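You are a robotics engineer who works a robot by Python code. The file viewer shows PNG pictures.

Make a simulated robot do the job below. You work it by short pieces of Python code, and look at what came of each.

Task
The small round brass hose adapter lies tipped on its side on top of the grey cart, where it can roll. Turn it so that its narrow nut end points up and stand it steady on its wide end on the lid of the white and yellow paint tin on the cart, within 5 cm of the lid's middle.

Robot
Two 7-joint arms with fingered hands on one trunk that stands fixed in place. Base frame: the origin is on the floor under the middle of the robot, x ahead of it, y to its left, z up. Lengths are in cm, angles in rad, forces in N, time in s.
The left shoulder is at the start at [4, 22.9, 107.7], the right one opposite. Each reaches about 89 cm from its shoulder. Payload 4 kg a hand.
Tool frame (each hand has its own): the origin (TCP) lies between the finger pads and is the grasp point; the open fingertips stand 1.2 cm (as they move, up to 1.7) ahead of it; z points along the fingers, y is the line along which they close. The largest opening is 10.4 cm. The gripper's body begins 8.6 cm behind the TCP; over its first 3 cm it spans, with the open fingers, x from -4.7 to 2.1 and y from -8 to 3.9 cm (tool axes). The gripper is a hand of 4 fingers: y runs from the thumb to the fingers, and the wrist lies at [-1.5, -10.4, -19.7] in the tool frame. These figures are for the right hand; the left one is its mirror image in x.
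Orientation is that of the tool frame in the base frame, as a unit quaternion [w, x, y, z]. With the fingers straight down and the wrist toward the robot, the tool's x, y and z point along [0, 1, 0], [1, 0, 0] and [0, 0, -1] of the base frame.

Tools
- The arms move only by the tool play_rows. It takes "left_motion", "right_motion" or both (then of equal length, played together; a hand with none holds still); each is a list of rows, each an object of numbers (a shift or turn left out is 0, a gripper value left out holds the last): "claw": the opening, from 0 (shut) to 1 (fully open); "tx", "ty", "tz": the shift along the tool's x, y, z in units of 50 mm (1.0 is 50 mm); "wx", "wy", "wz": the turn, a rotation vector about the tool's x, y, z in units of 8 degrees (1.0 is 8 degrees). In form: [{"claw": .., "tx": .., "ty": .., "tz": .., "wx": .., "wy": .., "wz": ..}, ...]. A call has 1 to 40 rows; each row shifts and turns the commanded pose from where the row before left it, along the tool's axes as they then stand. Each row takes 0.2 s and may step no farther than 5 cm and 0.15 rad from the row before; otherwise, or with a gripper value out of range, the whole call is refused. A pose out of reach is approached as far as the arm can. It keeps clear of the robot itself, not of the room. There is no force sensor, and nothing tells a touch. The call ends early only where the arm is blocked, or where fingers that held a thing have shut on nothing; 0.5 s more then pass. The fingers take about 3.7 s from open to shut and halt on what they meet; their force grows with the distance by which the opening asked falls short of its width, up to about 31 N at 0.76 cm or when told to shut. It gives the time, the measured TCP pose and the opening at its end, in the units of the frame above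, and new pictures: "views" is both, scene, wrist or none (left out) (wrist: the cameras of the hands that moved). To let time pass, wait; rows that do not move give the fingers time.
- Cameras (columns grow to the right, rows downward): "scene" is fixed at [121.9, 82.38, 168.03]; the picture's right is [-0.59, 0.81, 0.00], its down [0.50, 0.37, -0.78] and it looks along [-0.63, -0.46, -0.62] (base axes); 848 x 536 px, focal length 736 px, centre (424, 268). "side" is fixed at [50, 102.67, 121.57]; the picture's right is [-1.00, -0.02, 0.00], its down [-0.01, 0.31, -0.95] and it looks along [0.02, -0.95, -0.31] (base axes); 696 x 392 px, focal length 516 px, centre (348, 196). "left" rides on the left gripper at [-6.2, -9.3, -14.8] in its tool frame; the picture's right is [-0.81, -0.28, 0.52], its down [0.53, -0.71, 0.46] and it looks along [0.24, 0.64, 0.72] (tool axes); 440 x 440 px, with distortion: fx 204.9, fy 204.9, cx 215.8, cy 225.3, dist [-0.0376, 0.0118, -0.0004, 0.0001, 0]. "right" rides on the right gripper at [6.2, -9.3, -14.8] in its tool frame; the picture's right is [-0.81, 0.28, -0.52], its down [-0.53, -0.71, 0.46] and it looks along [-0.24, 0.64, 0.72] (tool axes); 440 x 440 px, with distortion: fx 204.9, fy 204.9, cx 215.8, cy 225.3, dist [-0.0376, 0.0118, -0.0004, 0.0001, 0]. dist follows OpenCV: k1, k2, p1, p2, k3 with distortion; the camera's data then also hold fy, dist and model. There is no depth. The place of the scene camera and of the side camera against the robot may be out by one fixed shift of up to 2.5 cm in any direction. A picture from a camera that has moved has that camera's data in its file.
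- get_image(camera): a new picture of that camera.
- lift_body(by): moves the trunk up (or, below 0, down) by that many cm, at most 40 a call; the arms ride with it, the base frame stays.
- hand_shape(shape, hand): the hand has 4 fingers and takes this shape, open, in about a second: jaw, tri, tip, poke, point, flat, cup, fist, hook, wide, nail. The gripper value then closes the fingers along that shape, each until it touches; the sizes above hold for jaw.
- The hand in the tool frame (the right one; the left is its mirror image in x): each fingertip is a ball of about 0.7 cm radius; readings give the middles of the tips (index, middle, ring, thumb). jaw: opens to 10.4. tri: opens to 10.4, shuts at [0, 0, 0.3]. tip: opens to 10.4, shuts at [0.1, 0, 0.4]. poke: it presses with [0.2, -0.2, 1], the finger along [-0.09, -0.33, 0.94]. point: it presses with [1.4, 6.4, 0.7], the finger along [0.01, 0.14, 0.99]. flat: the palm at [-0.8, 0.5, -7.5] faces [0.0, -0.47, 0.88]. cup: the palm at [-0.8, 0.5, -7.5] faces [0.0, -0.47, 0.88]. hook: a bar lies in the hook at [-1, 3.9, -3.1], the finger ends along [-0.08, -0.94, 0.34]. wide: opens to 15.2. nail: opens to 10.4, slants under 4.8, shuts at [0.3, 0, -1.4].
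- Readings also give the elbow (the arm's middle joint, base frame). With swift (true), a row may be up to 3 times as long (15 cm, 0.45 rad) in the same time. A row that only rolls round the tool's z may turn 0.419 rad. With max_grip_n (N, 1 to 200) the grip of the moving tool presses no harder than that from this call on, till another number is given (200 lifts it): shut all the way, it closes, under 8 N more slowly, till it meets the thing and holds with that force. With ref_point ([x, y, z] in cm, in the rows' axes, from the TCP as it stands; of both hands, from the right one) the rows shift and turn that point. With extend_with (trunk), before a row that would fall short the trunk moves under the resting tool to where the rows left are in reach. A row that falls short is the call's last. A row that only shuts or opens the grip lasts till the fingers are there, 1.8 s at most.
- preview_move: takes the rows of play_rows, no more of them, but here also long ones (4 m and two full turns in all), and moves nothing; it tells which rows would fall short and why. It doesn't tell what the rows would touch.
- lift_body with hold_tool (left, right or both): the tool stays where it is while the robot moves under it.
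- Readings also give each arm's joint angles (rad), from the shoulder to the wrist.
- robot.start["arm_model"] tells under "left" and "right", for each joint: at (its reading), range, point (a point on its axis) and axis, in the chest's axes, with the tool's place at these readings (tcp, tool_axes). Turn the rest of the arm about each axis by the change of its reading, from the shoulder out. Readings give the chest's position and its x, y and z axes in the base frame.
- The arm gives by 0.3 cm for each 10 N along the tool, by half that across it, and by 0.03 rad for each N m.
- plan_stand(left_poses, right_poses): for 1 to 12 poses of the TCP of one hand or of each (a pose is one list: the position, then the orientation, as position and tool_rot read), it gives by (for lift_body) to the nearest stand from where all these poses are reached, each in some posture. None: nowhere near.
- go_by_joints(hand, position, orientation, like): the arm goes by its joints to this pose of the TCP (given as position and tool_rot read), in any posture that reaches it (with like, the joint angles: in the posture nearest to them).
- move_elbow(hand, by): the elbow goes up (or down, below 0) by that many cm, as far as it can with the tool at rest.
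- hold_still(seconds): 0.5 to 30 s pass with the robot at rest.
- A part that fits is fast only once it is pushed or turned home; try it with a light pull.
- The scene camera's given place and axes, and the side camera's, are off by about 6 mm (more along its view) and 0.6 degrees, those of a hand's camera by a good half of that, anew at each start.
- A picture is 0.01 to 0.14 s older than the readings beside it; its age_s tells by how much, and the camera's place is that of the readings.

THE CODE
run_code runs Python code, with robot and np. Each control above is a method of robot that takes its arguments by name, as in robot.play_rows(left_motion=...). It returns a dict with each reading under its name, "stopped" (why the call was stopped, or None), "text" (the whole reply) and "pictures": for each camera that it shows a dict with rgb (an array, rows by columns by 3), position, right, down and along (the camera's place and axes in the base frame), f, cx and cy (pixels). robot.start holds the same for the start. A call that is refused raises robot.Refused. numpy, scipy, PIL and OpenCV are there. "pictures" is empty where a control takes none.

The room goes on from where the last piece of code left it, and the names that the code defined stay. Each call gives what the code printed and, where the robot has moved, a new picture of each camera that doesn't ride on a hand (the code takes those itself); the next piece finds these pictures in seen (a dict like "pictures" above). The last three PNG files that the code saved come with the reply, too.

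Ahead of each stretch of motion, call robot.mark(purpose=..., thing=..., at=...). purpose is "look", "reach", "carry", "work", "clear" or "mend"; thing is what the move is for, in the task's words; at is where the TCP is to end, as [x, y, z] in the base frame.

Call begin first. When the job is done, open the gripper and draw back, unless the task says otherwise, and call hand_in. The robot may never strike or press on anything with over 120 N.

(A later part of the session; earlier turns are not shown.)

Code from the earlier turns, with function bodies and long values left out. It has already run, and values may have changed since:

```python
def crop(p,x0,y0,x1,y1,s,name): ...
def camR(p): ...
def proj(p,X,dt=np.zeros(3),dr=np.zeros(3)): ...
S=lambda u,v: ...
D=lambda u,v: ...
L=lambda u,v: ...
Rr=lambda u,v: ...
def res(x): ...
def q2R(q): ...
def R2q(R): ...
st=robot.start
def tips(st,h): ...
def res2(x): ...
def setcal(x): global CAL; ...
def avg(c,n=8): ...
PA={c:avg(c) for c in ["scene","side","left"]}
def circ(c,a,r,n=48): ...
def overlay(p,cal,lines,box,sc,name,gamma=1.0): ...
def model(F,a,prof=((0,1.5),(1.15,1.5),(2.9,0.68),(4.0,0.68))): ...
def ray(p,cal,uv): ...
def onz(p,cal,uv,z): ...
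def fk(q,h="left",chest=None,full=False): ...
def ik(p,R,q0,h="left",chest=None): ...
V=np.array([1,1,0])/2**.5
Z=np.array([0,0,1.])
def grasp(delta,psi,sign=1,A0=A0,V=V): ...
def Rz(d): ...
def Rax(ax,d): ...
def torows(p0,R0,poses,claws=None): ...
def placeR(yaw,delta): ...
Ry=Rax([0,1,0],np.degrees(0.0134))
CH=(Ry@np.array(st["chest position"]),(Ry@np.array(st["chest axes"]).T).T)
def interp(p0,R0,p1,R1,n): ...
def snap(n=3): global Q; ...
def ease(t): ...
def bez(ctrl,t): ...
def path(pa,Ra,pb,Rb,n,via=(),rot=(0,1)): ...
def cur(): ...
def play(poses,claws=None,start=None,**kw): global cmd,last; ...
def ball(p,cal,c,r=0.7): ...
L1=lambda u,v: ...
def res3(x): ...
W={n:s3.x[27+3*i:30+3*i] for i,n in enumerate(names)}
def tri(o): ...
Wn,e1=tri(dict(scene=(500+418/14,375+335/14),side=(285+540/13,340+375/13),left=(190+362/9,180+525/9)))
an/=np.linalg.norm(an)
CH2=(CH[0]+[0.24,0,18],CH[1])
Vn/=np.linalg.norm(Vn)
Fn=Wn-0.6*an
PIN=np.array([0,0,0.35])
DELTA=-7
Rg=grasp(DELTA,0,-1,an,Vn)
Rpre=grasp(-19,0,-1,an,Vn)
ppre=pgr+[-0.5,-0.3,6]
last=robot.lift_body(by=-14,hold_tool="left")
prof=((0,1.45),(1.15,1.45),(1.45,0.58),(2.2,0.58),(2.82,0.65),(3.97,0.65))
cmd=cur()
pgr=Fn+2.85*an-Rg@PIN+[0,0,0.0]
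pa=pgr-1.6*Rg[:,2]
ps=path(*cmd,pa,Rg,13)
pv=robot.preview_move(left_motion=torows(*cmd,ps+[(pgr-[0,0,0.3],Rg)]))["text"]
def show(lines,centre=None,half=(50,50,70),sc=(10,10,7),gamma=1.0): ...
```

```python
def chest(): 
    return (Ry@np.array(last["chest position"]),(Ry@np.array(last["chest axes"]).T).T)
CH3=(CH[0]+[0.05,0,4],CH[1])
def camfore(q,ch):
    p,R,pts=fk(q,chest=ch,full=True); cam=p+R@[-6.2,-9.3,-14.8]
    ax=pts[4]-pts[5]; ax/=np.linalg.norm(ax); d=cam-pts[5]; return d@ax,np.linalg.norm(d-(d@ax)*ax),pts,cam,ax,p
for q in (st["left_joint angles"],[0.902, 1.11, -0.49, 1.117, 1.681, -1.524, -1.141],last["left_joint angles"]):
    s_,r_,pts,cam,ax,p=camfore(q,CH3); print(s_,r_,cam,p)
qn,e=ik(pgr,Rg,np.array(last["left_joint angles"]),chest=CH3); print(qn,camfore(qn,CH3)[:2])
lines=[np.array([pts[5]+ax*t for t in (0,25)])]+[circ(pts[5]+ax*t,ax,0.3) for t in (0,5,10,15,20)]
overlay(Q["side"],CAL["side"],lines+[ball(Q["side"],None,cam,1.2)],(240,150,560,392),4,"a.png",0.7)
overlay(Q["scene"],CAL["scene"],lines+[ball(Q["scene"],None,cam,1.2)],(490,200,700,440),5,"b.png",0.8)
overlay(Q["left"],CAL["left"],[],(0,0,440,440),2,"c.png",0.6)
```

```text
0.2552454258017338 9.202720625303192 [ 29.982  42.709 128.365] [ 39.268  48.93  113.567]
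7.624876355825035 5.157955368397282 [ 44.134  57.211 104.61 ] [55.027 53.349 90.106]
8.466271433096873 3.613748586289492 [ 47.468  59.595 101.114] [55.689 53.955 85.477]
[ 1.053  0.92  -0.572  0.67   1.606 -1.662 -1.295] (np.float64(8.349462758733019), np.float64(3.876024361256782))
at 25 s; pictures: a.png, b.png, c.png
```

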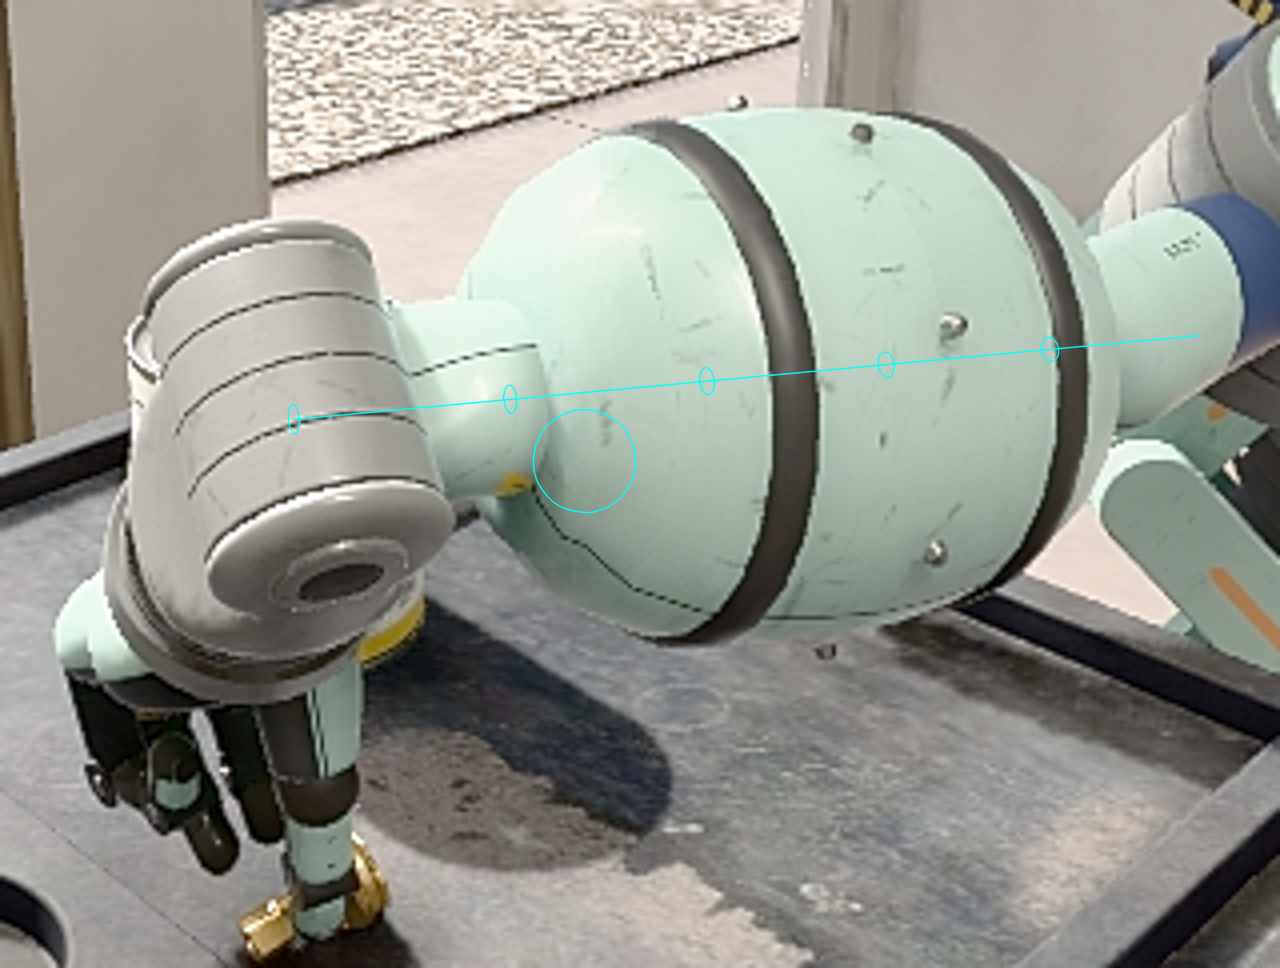

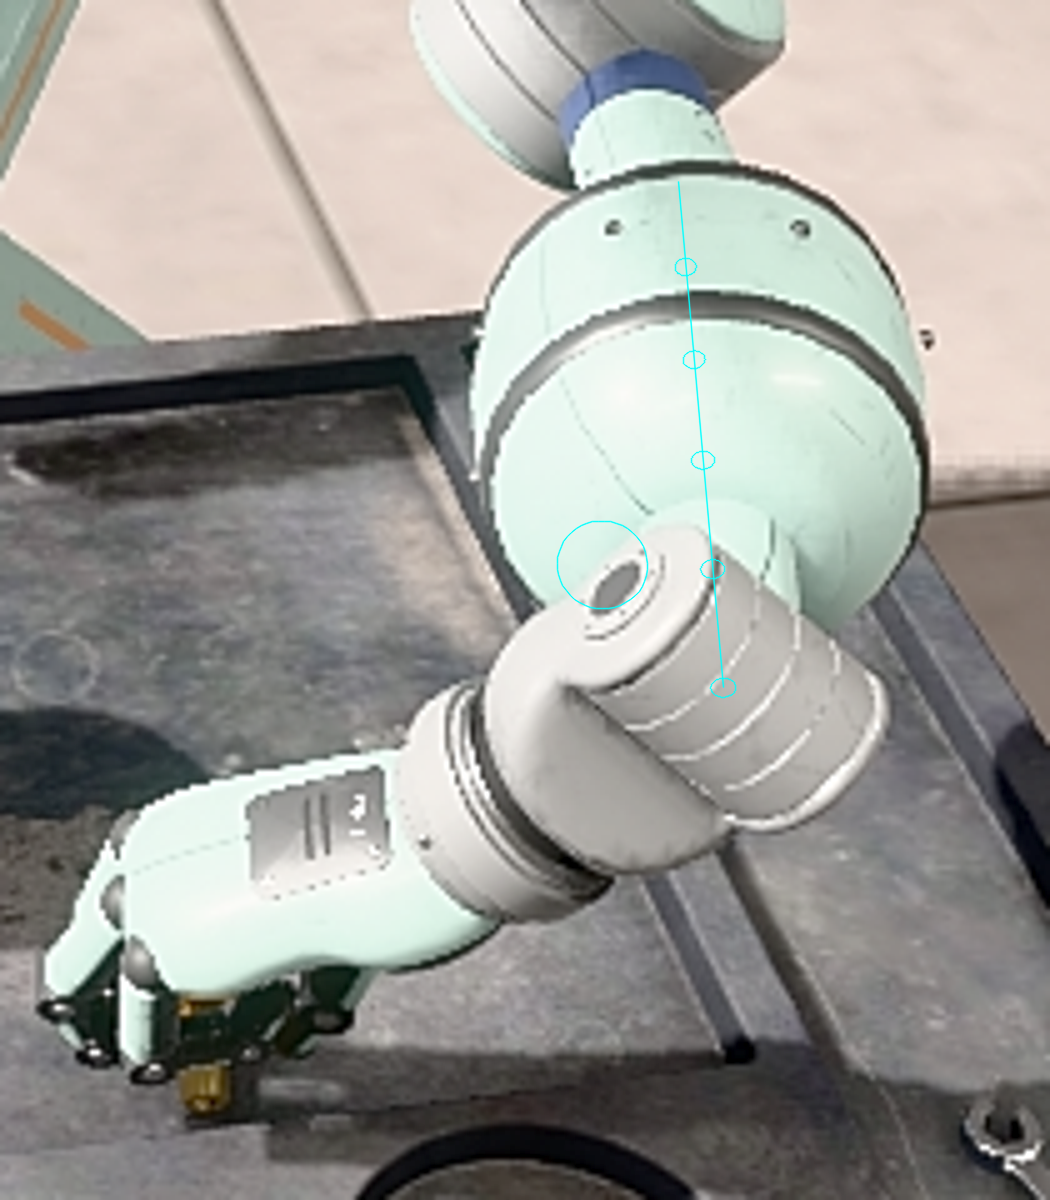

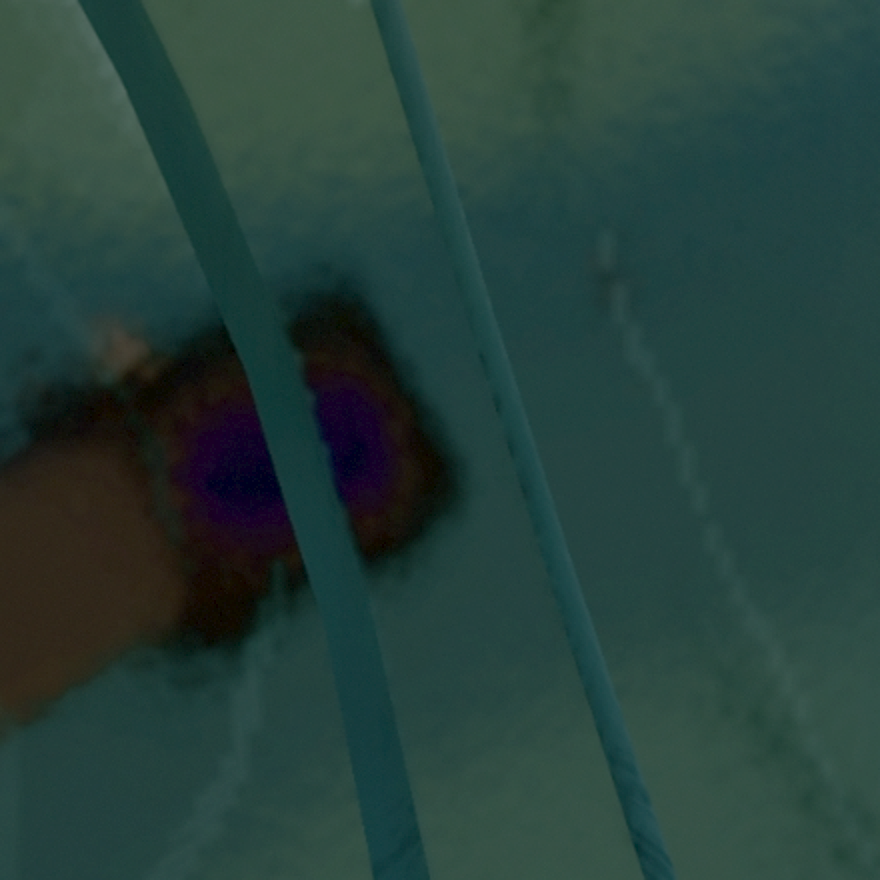

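```python
pgr=Fn+2.88*an-Rg@PIN+[0,0,-0.12]
err=cur()[0]-cmd[0]
play(path(*cmd,pgr-err,Rg,5),[0.27,0.27,0.27,0.25,0.22])
def rel(): 
    Nn_=np.cross(an,Vn); print("t,v,n of tips:\n",(tips(last,"left")[[0,1,3]]-Fn)@np.array([an,Vn,Nn_]).T)
rel(); print(pgr)
snap()
show([],centre=Fn+2.5*an,half=(35,35,50),sc=(14,14,4),gamma=0.6)
```

```text
stopped None t 26.2 pos [55.38 53.48 83.85] err [-0.246  0.088  0.063] roterr [ 0.115  0.108 -0.248] w 2.36
 tips [-0.79, 1.76, 0.4] [-0.04, -1.68, 0.19] base [55.661 51.548 83.582] [54.383 54.834 83.674]
 q [1.056, 0.915, -0.571, 0.658, 1.599, -1.667, -1.306] elbow [24.68, 49.3, 102.7]
t,v,n of tips:
 [[ 1.919 -1.741 -0.226]
 [ 3.541 -1.797  0.023]
 [ 2.65   1.695  0.087]]
[55.545 53.575 83.75 ]
scene (496, 376, 566, 446) 14
side (278, 342, 348, 412) 14
left (170, 215, 270, 315) 4
at 26 s; pictures: scene, side, a.png, b.png, c.png
```

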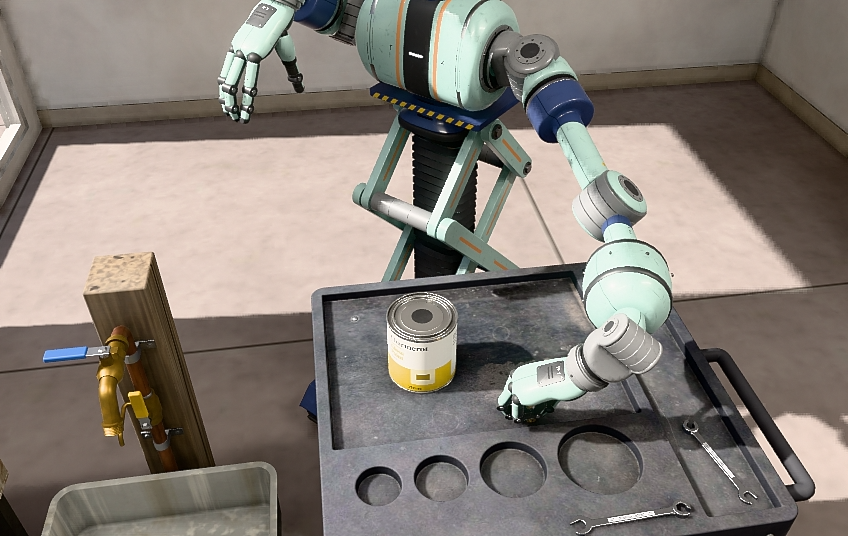

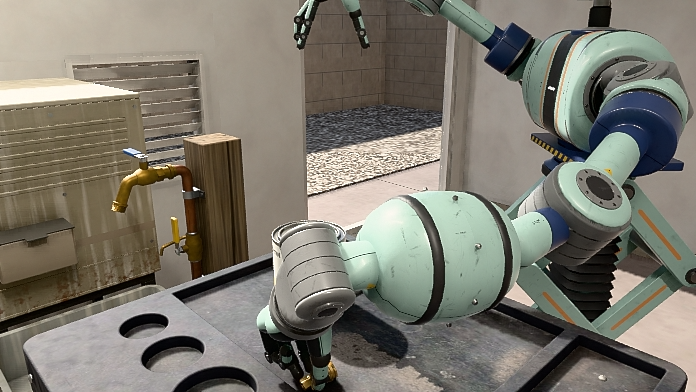

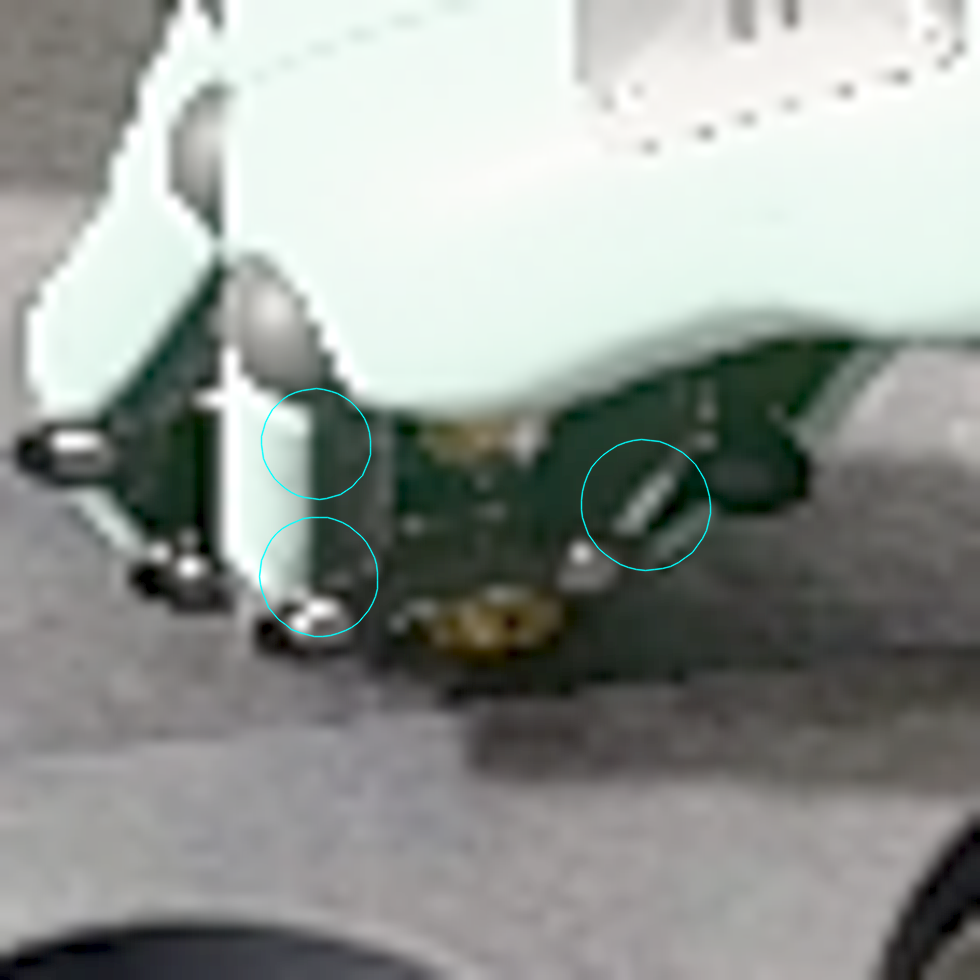

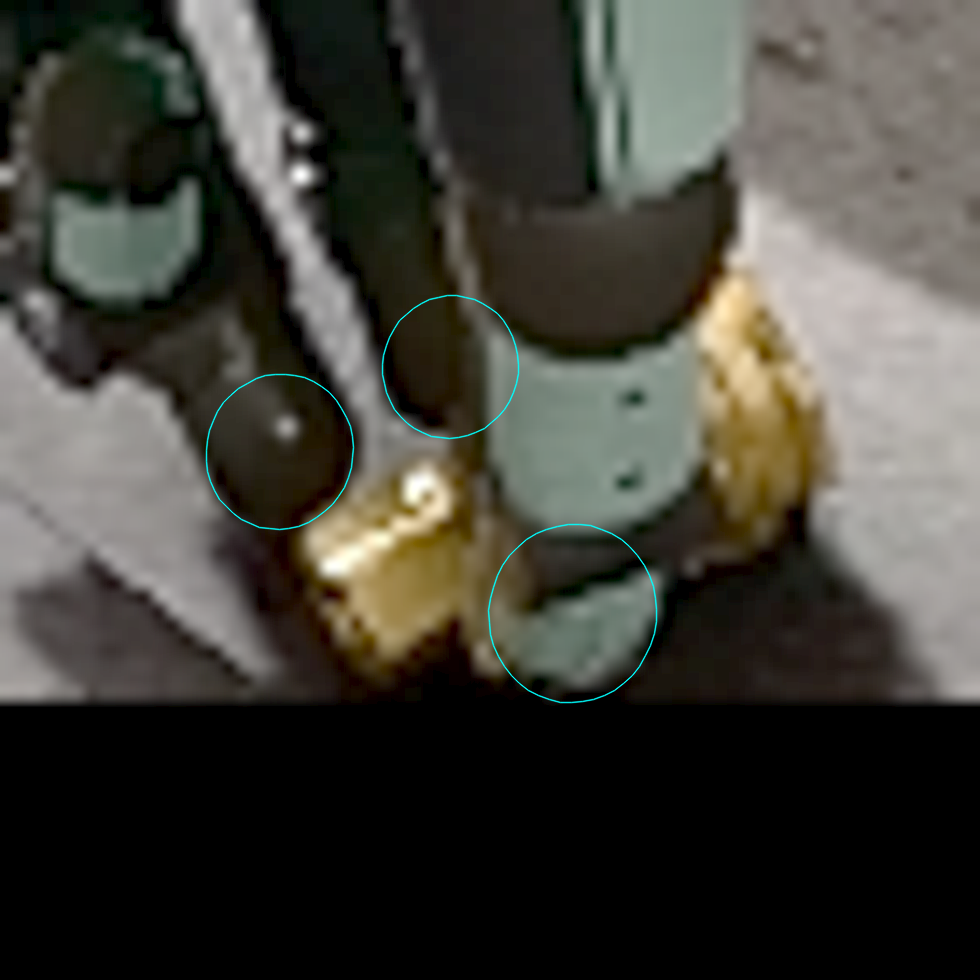

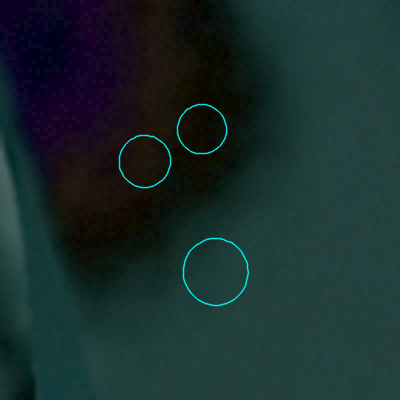

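```python
pg=cmd[0]+0.08*an+[0,0,-0.08]
play([(pg,Rg)]*4,[0.18,0,0,0],max_grip_n=12)
rel(); print(last["left_fingertips"])
snap()
show(model(Fn,an,prof),centre=Fn+2.5*an,half=(35,35,50),sc=(14,14,4),gamma=0.6)
```

```text
stopped None t 27.7 pos [55.63 53.63 83.69] err [-0.059  0.195  0.005] roterr [ 0.039 -0.034 -0.236] w 1.49
 tips [-0.89, 1.29, 0.41] [-0.11, -1.18, 0.22] base [55.566 52.032 83.432] [54.851 54.528 83.491]
 q [1.065, 0.908, -0.572, 0.642, 1.595, -1.665, -1.314] elbow [24.65, 49.2, 103.05]
t,v,n of tips:
 [[ 2.148 -1.288 -0.315]
 [ 3.908 -1.345  0.034]
 [ 2.908  1.179 -0.027]]
[[-0.89, 1.29, 0.41], [0.9, 1.34, 0.28], [2.52, -0.46, -6.45], [-0.11, -1.18, 0.22]]
scene (496, 376, 566, 446) 14
side (278, 342, 348, 412) 14
left (170, 213, 270, 313) 4
at 28 s; pictures: scene, side, a.png, b.png, c.png
```

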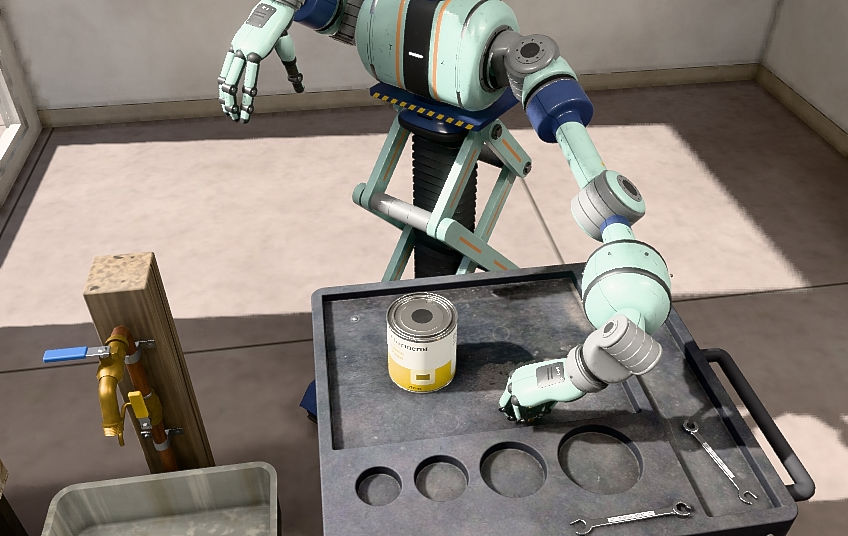

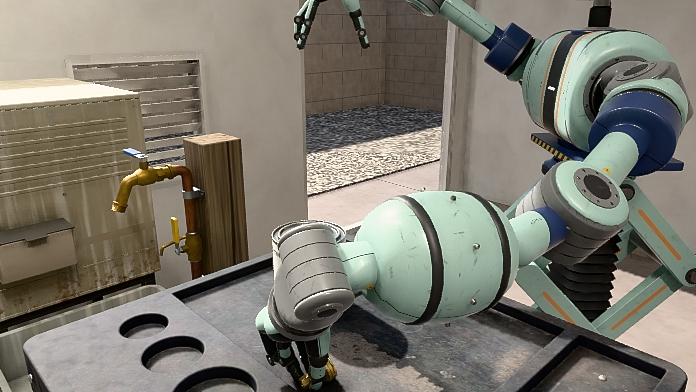

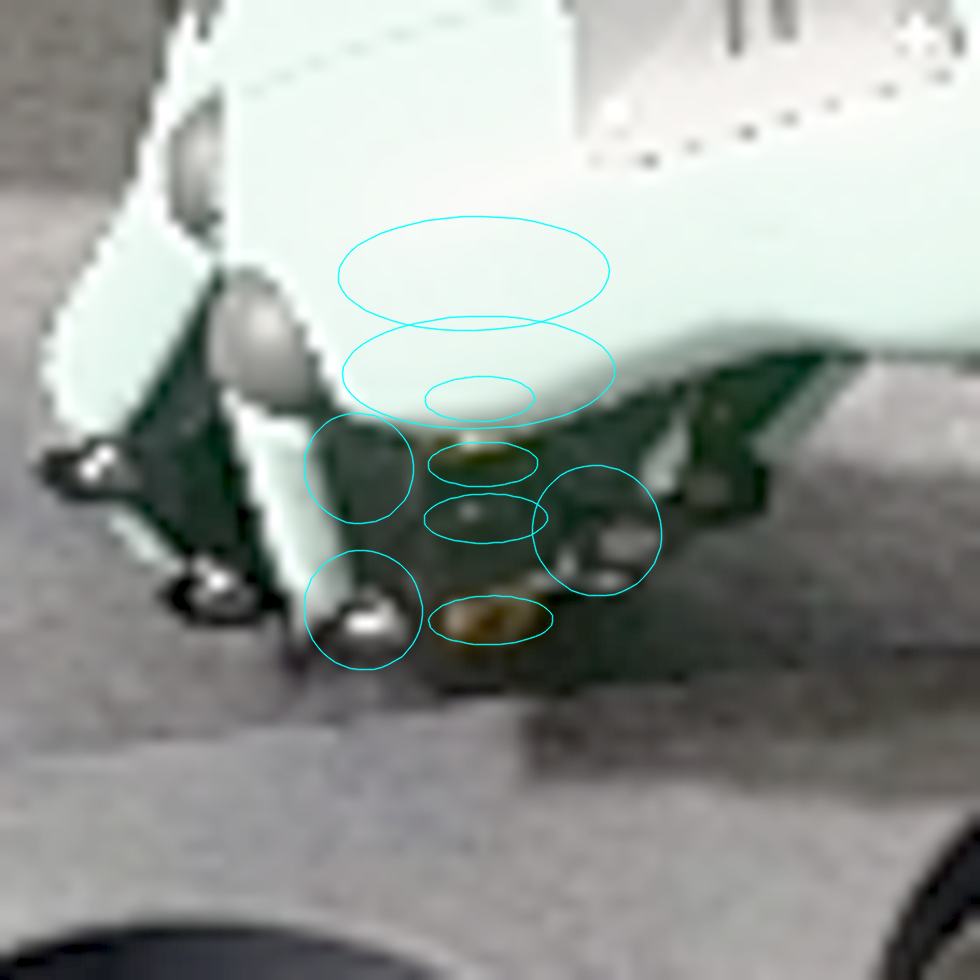

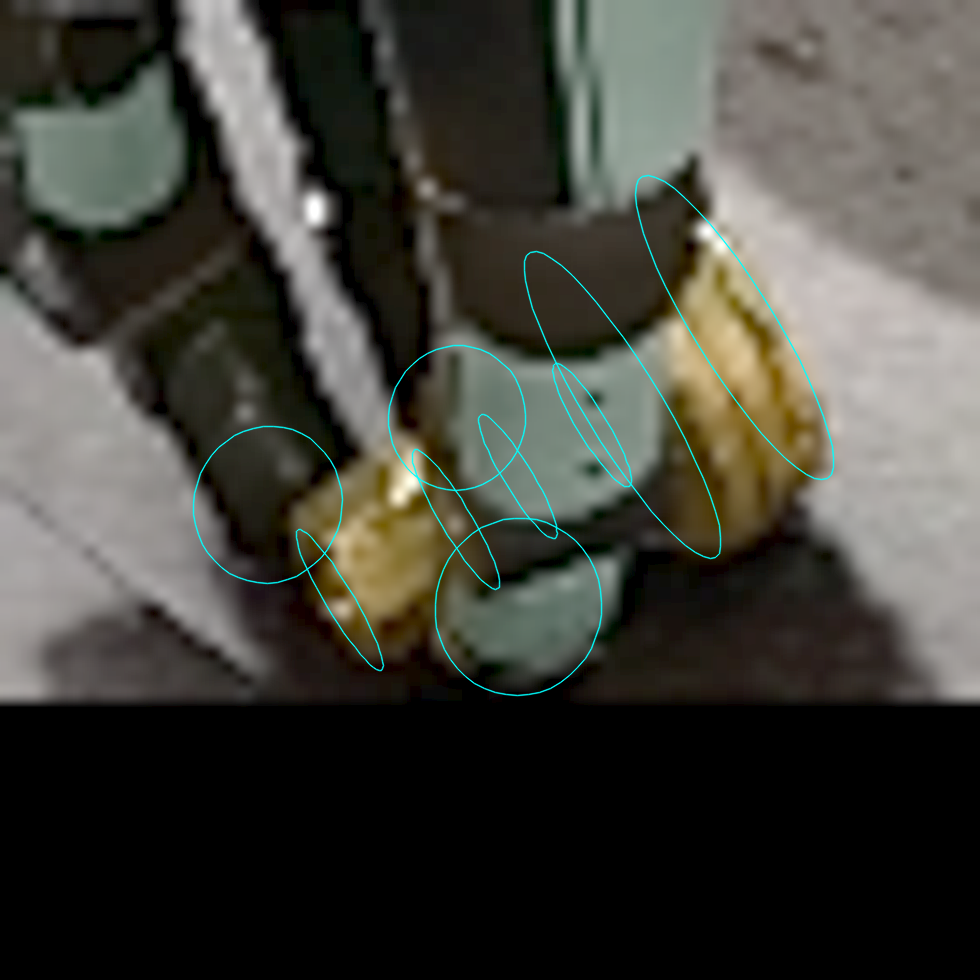

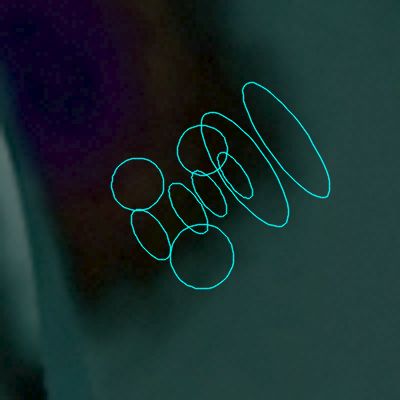

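```python
pG,RG=cur(); F_t=RG.T@(Fn-pG); a_t=RG.T@an; print(F_t,a_t)
robot.mark(purpose="carry",thing="brass hose adapter",at=[56.3,34.0,97.0])
Rl=grasp(DELTA-26,0,-1,an,Vn); pl=cmd[0]+[-1.0,-1.0,2.6]
ps=path(*cmd,pl,Rl,9,via=[cmd[0]+[0,0,1.8]],rot=(0.15,1))
pv=robot.preview_move(left_motion=torows(*cmd,ps))["text"]; print(pv)
assert pv.startswith("every row")
play(ps); print(last["left_fingertips"])
snap()
p,R=cur()
show(model(p+R@F_t,R@a_t,prof),half=(35,35,45),sc=(14,14,11),gamma=0.6)
```

```text
[-2.988  0.01  -0.165] [ 0.992 -0.004  0.123]
every row is in reach
left fingertips at the last pose, as now bent (base frame): [[54.7, 51.0, 85.8], [56.2, 52.0, 86.3], [54.8, 53.2, 93.3], [54.0, 53.4, 86.1]]
stopped stopped in row 9 (left hand): the held thing left the tool; the commanded pose is now the measured one t 29.9 pos [54.79 52.4  86.3 ] err [ 0.101 -0.035  0.015] roterr [-0.004  0.13  -0.354] w 0.0
 tips [-1.02, 0.54, 0.39] [0.11, -0.53, 0.25] base [54.369 51.468 85.638] [54.641 52.938 86.092]
 q [0.557, 1.248, -0.398, 1.417, 1.709, -1.14, -1.171] elbow [12.74, 55.2, 102.9]
[[-1.02, 0.54, 0.39], [0.85, 0.45, 0.44], [2.56, -0.68, -5.65], [0.11, -0.53, 0.25]]
scene (493, 360, 563, 430) 14
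side (284, 320, 354, 390) 14
left (176, 219, 266, 309) 11
at 31 s; pictures: scene, side, a.png, b.png, c.png
```

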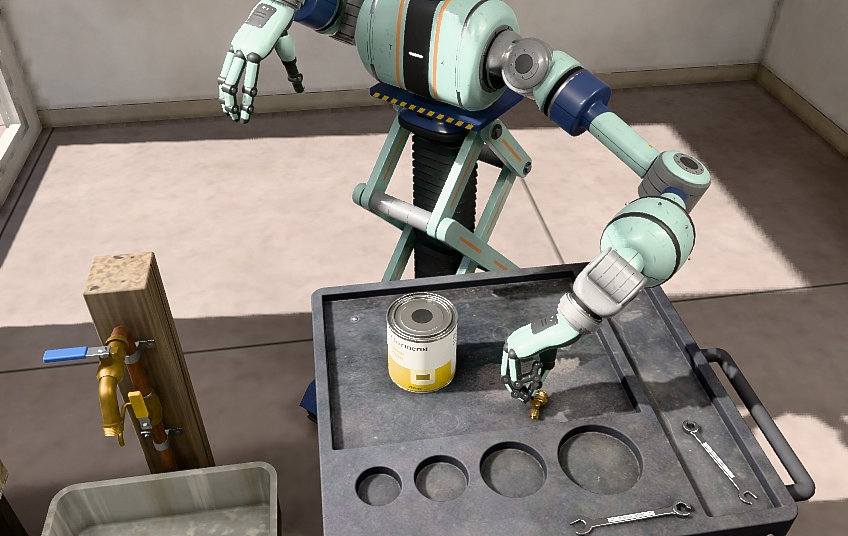

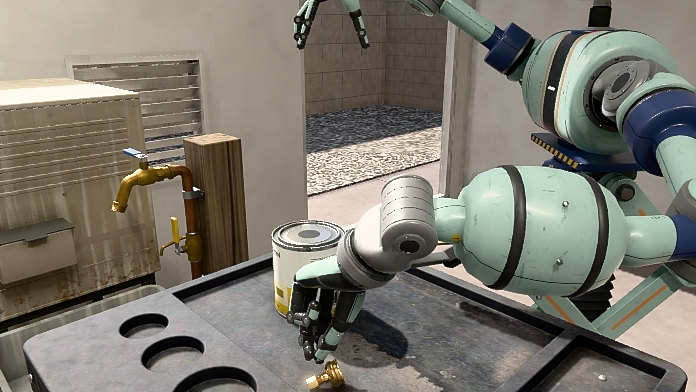

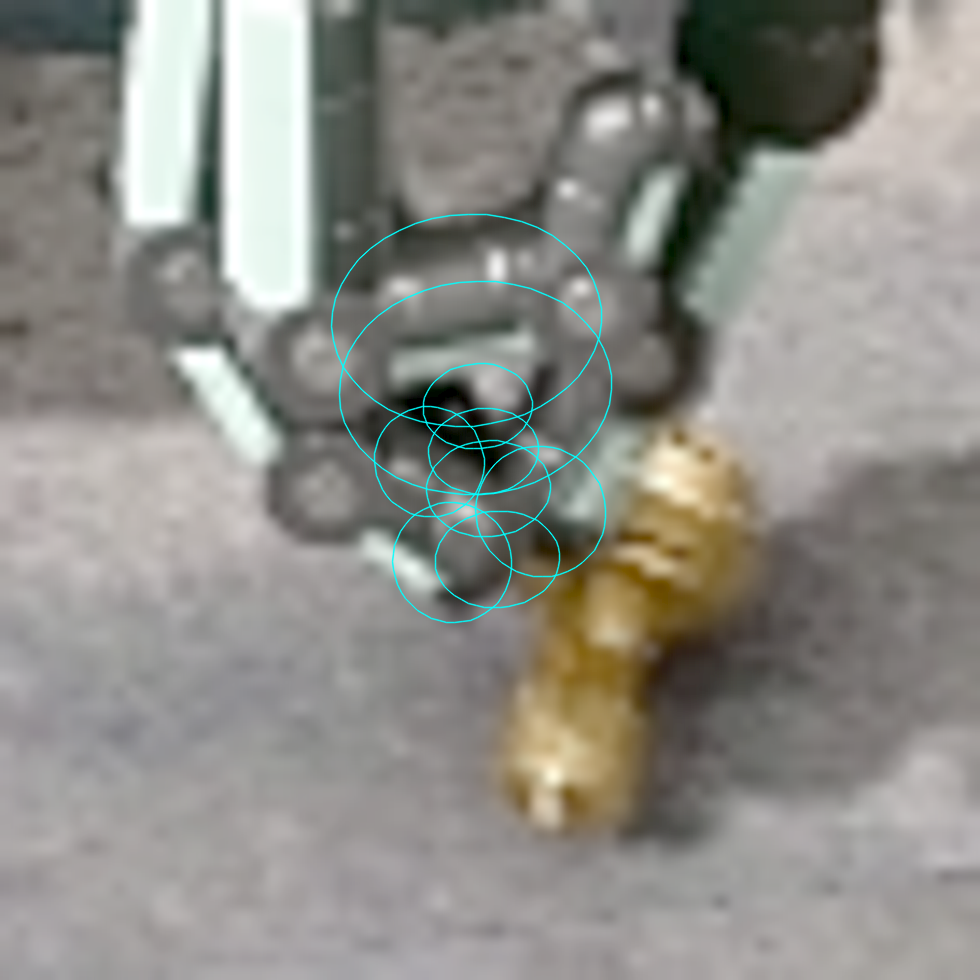

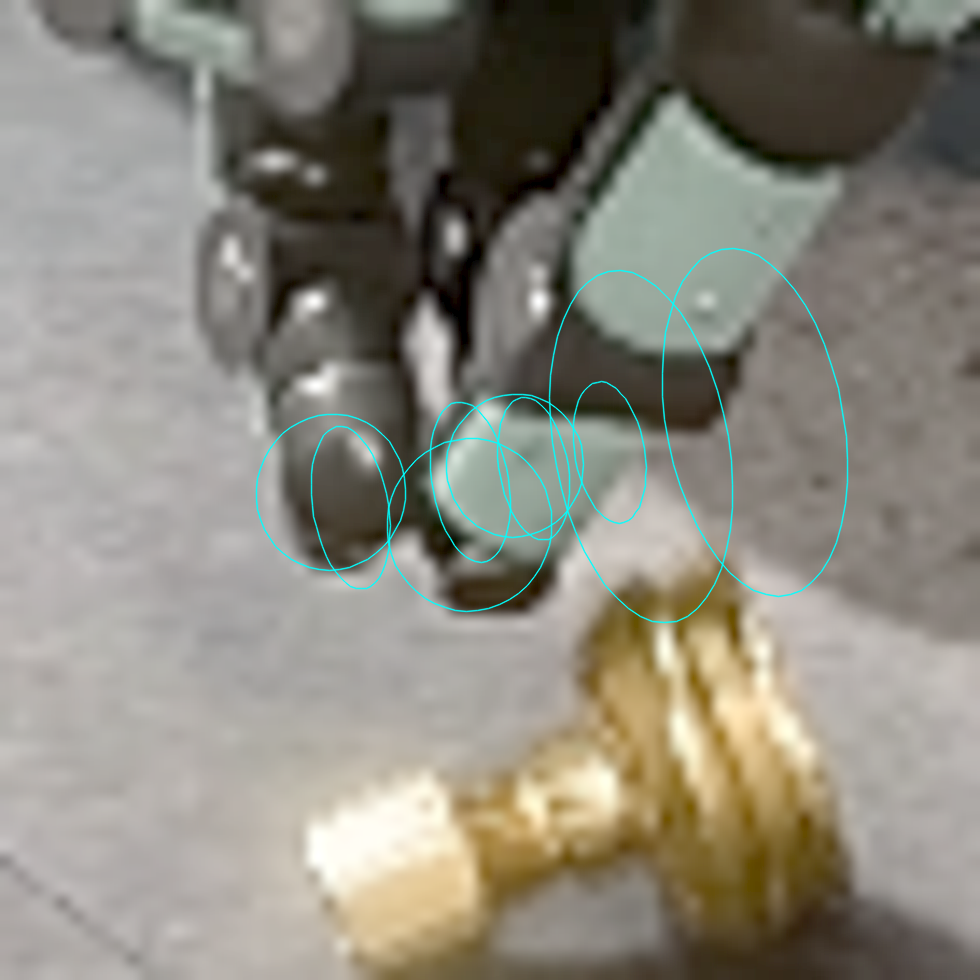

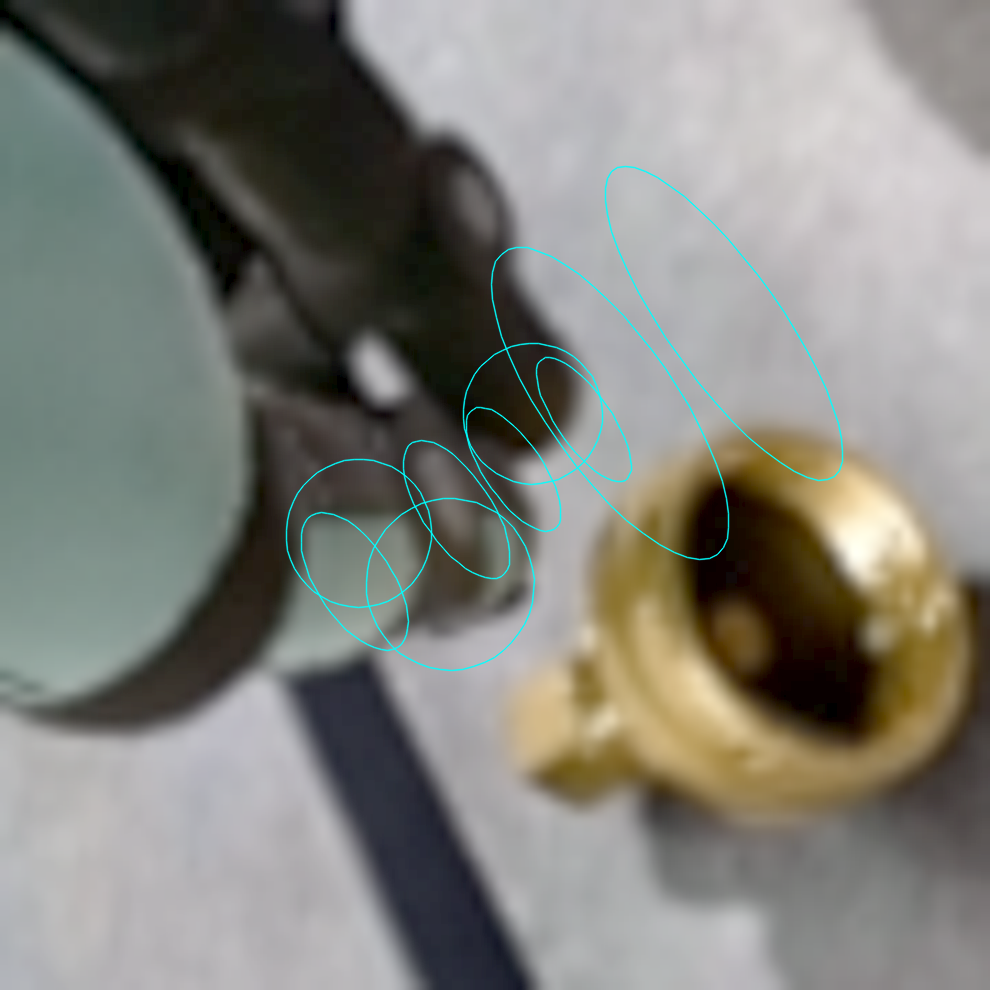

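```python
snap(4)
def cropg(p,box,sc,name,g=0.7): overlay(p,None,[],box,sc,name,g)
cropg(Q["scene"],(495,355,570,430),13,"a.png",0.8)
cropg(Q["side"],(285,320,365,392),13,"b.png",0.7)
cropg(Q["left"],(185,225,275,305),12,"c.png",0.7)
```

```text
at 31 s; pictures: a.png, b.png, c.png
```

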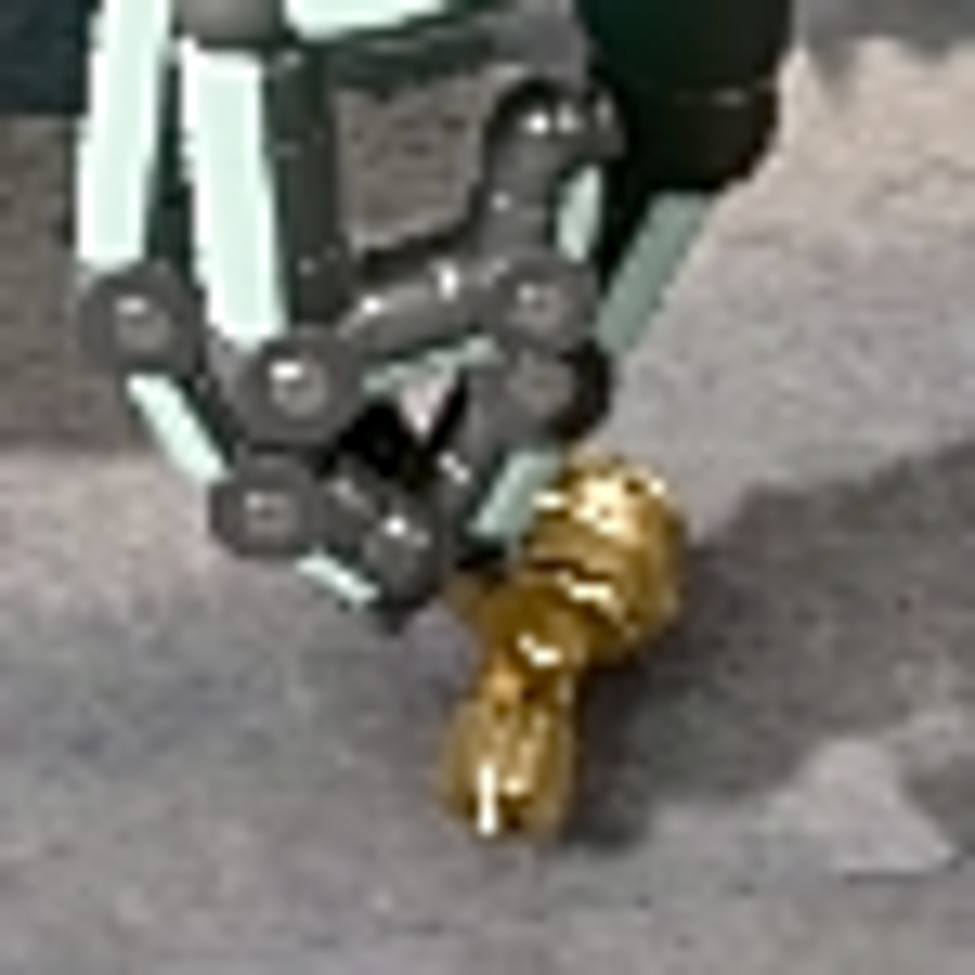

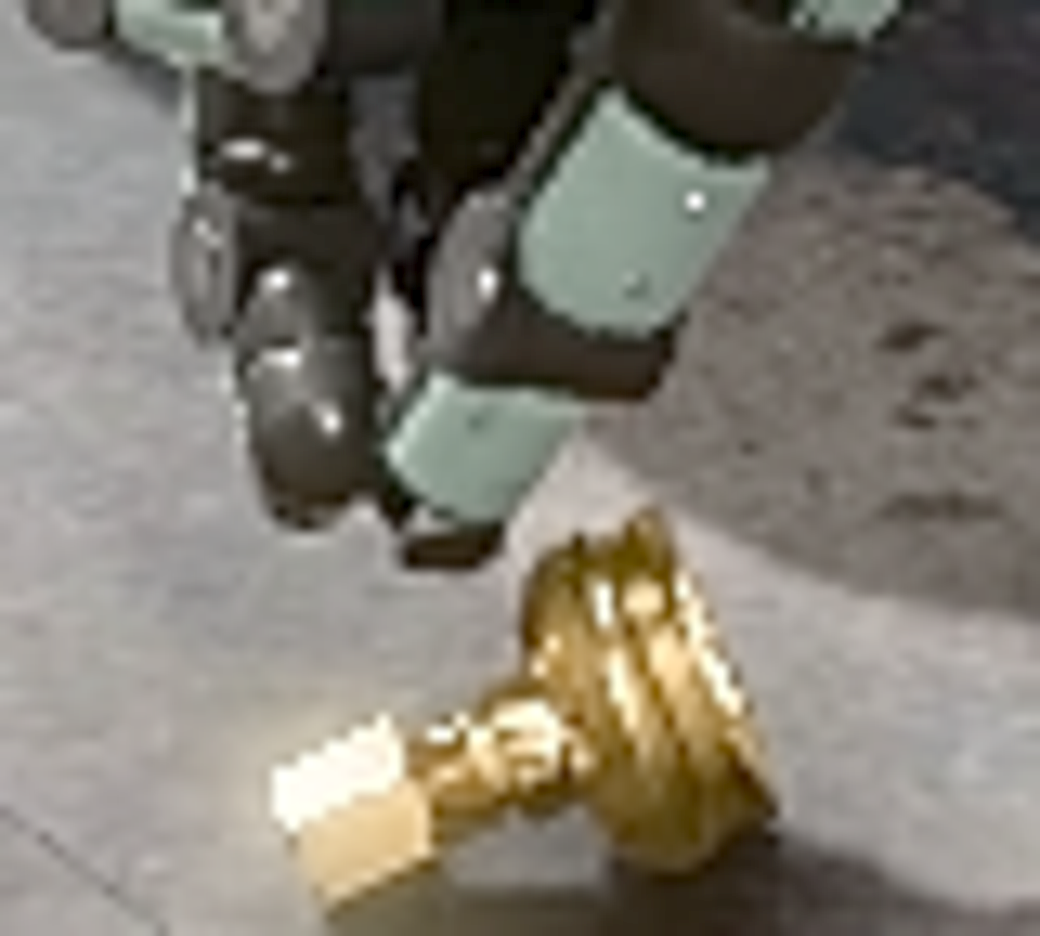

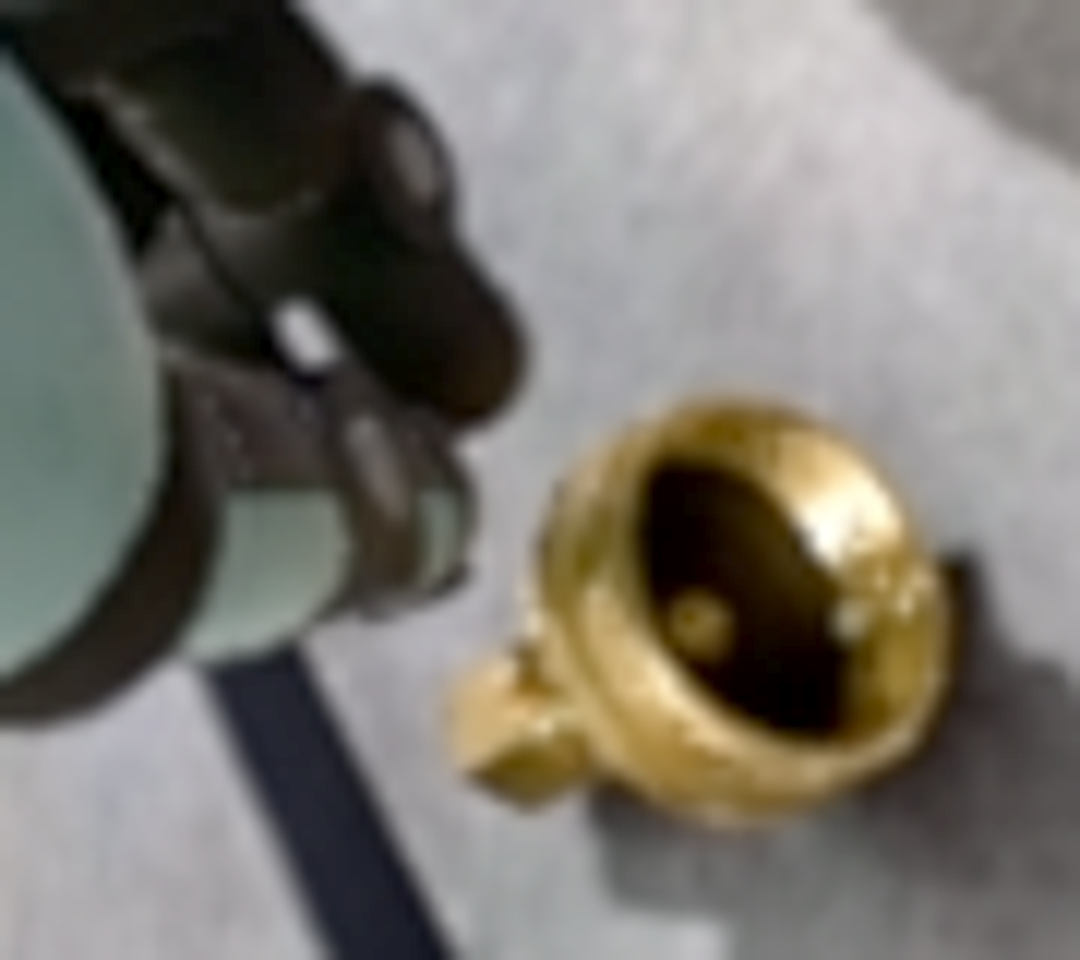

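```python
Fn,e1=tri(dict(side=(285+718/13,320+660/13),left=(185+782/12,225+592/12)))
Wn,e2=tri(dict(scene=(495+565/13,355+560/13),side=(285+655/13,320+692/13),left=(185+742/12,225+612/12)))
Nn,e3=tri(dict(scene=(495+512/13,355+770/13),side=(285+360/13,320+830/13),left=(185+540/12,225+725/12)))
print(Fn,e1,Wn,e2,Nn,e3)
an=Nn-Wn; print(np.linalg.norm(an)); an/=np.linalg.norm(an); print(an,np.degrees(np.arctan2(an[1],an[0])),np.degrees(np.arcsin(an[2])),(W["A"]-Nn)@V)
Vn=np.cross(Z,an); Vn/=np.linalg.norm(Vn); Fn=Wn-0.6*an
prof=((0,1.45),(1.15,1.45),(1.45,0.62),(2.2,0.62),(2.82,0.72),(3.97,0.72))
for up in (4,10,16):
 for delta in (-36,-30,-24,-18):
  for psi in (-8,0,8):
    R=grasp(delta,psi,-1,an,Vn); ch=(CH[0]+[0.05,0,up],CH[1])
    q,e=ik(Nn-R@PIN,R,np.array(last["left_joint angles"]),chest=ch)
    print(up,delta,psi,q,round(e,2),np.array(camfore(q,ch)[:2]))
show(model(Fn,an,prof),centre=Fn+2*an,half=(30,30,40),sc=(15,15,12),gamma=0.6)
```

```text
[52.139 52.873 84.402] [-1.058 -1.045  0.955  0.519] [52.687 53.052 84.15 ] [-0.911 -0.631 -0.958 -0.769  0.909  1.024] [55.255 53.982 83.409] [-0.387  0.016 -0.817 -1.133  1.053  0.871]
2.830113890056548
[ 0.907  0.328 -0.262] 19.898090516893806 -15.180031578077271 2.4385927907162115
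4 -36 -8 [ 0.502  1.154 -0.286  1.202  1.895 -1.228 -1.618] 0.0 [5.598 7.306]
4 -36 0 [ 0.576  1.171 -0.378  1.252  1.784 -1.243 -1.574] 0.0 [5.789 7.156]
4 -36 8 [ 0.648  1.173 -0.456  1.3    1.659 -1.276 -1.529] 0.0 [6.093 6.9  ]
4 -30 -8 [ 0.645  1.107 -0.361  1.084  1.855 -1.363 -1.586] 0.0 [6.547 6.47 ]
4 -30 0 [ 0.704  1.117 -0.437  1.141  1.745 -1.376 -1.544] 0.0 [6.709 6.302]
4 -30 8 [ 0.762  1.115 -0.507  1.193  1.627 -1.403 -1.503] 0.0 [6.937 6.05 ]
4 -24 -8 [ 0.783  1.049 -0.424  0.944  1.806 -1.496 -1.571] 0.0 [7.327 5.572]
4 -24 0 [ 0.827  1.056 -0.492  1.009  1.703 -1.502 -1.529] 0.0 [7.438 5.422]
4 -24 8 [ 0.872  1.054 -0.557  1.069  1.594 -1.52  -1.489] 0.0 [7.593 5.204]
4 -18 -8 [ 0.925  0.98  -0.483  0.768  1.744 -1.622 -1.579] 0.0 [7.905 4.715]
4 -18 0 [ 0.951  0.988 -0.546  0.849  1.655 -1.619 -1.534] 0.0 [7.978 4.591]
4 -18 8 [ 0.98   0.988 -0.607  0.92   1.557 -1.626 -1.491] 0.0 [8.078 4.413]
10 -36 -8 [ 0.458  1.077 -0.293  1.113  1.881 -1.184 -1.73 ] 0.0 [4.996 7.73 ]
10 -36 0 [ 0.513  1.106 -0.387  1.176  1.776 -1.173 -1.673] 0.0 [5.078 7.677]
10 -36 8 [ 0.573  1.12  -0.473  1.234  1.654 -1.183 -1.612] 0.0 [5.295 7.529]
10 -30 -8 [ 0.595  1.038 -0.367  0.99   1.844 -1.312 -1.7  ] 0.0 [5.94  7.031]
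10 -30 0 [ 0.638  1.06  -0.447  1.062  1.741 -1.301 -1.643] 0.0 [6.027 6.957]
10 -30 8 [ 0.685  1.068 -0.522  1.126  1.624 -1.308 -1.585] 0.0 [6.205 6.798]
10 -24 -8 [ 0.736  0.985 -0.43   0.837  1.794 -1.441 -1.69 ] 0.0 [6.739 6.269]
10 -24 0 [ 0.762  1.003 -0.501  0.923  1.699 -1.425 -1.63 ] 0.0 [6.81  6.193]
10 -24 8 [ 0.796  1.01  -0.569  0.997  1.592 -1.426 -1.573] 0.0 [6.941 6.045]
10 -18 -8 [ 0.894  0.912 -0.492  0.627  1.723 -1.569 -1.715] 0.0 [7.312 5.59 ]
10 -18 0 [ 0.895  0.933 -0.555  0.744  1.646 -1.543 -1.644] 0.0 [7.393 5.483]
10 -18 8 [ 0.91   0.942 -0.618  0.836  1.554 -1.533 -1.58 ] 0.0 [7.498 5.339]
16 -36 -8 [ 0.458  0.982 -0.307  0.972  1.861 -1.162 -1.865] 0.0 [4.381 8.095]
16 -36 0 [ 0.49   1.018 -0.4    1.054  1.762 -1.127 -1.793] 0.0 [4.387 8.091]
16 -36 8 [ 0.534  1.042 -0.491  1.125  1.645 -1.112 -1.715] 0.0 [4.518 8.019]
16 -30 -8 [ 0.594  0.947 -0.379  0.834  1.822 -1.284 -1.84 ] 0.0 [5.284 7.536]
16 -30 0 [ 0.613  0.977 -0.459  0.931  1.728 -1.248 -1.765] 0.0 [5.318 7.512]
16 -30 8 [ 0.644  0.996 -0.539  1.012  1.616 -1.232 -1.689] 0.0 [5.441 7.424]
16 -24 -8 [ 0.749  0.891 -0.443  0.643  1.763 -1.41  -1.848] 0.0 [6.016 6.965]
16 -24 0 [ 0.743  0.92  -0.514  0.771  1.683 -1.368 -1.762] 0.0 [6.088 6.903]
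16 -24 8 [ 0.758  0.938 -0.586  0.869  1.583 -1.346 -1.682] 0.0 [6.203 6.8  ]
16 -18 -8 [ 1.027  0.764 -0.521  0.204  1.627 -1.545 -1.991] 0.08 [6.067 6.921]
16 -18 0 [ 0.903  0.837 -0.57   0.531  1.616 -1.484 -1.805] 0.0 [6.584 6.432]
16 -18 8 [ 0.885  0.863 -0.634  0.675  1.54  -1.453 -1.705] 0.0 [6.756 6.251]
scene (506, 376, 566, 436) 15
side (293, 348, 353, 408) 15
left (199, 242, 279, 322) 12
at 31 s; pictures: a.png, b.png, c.png
```

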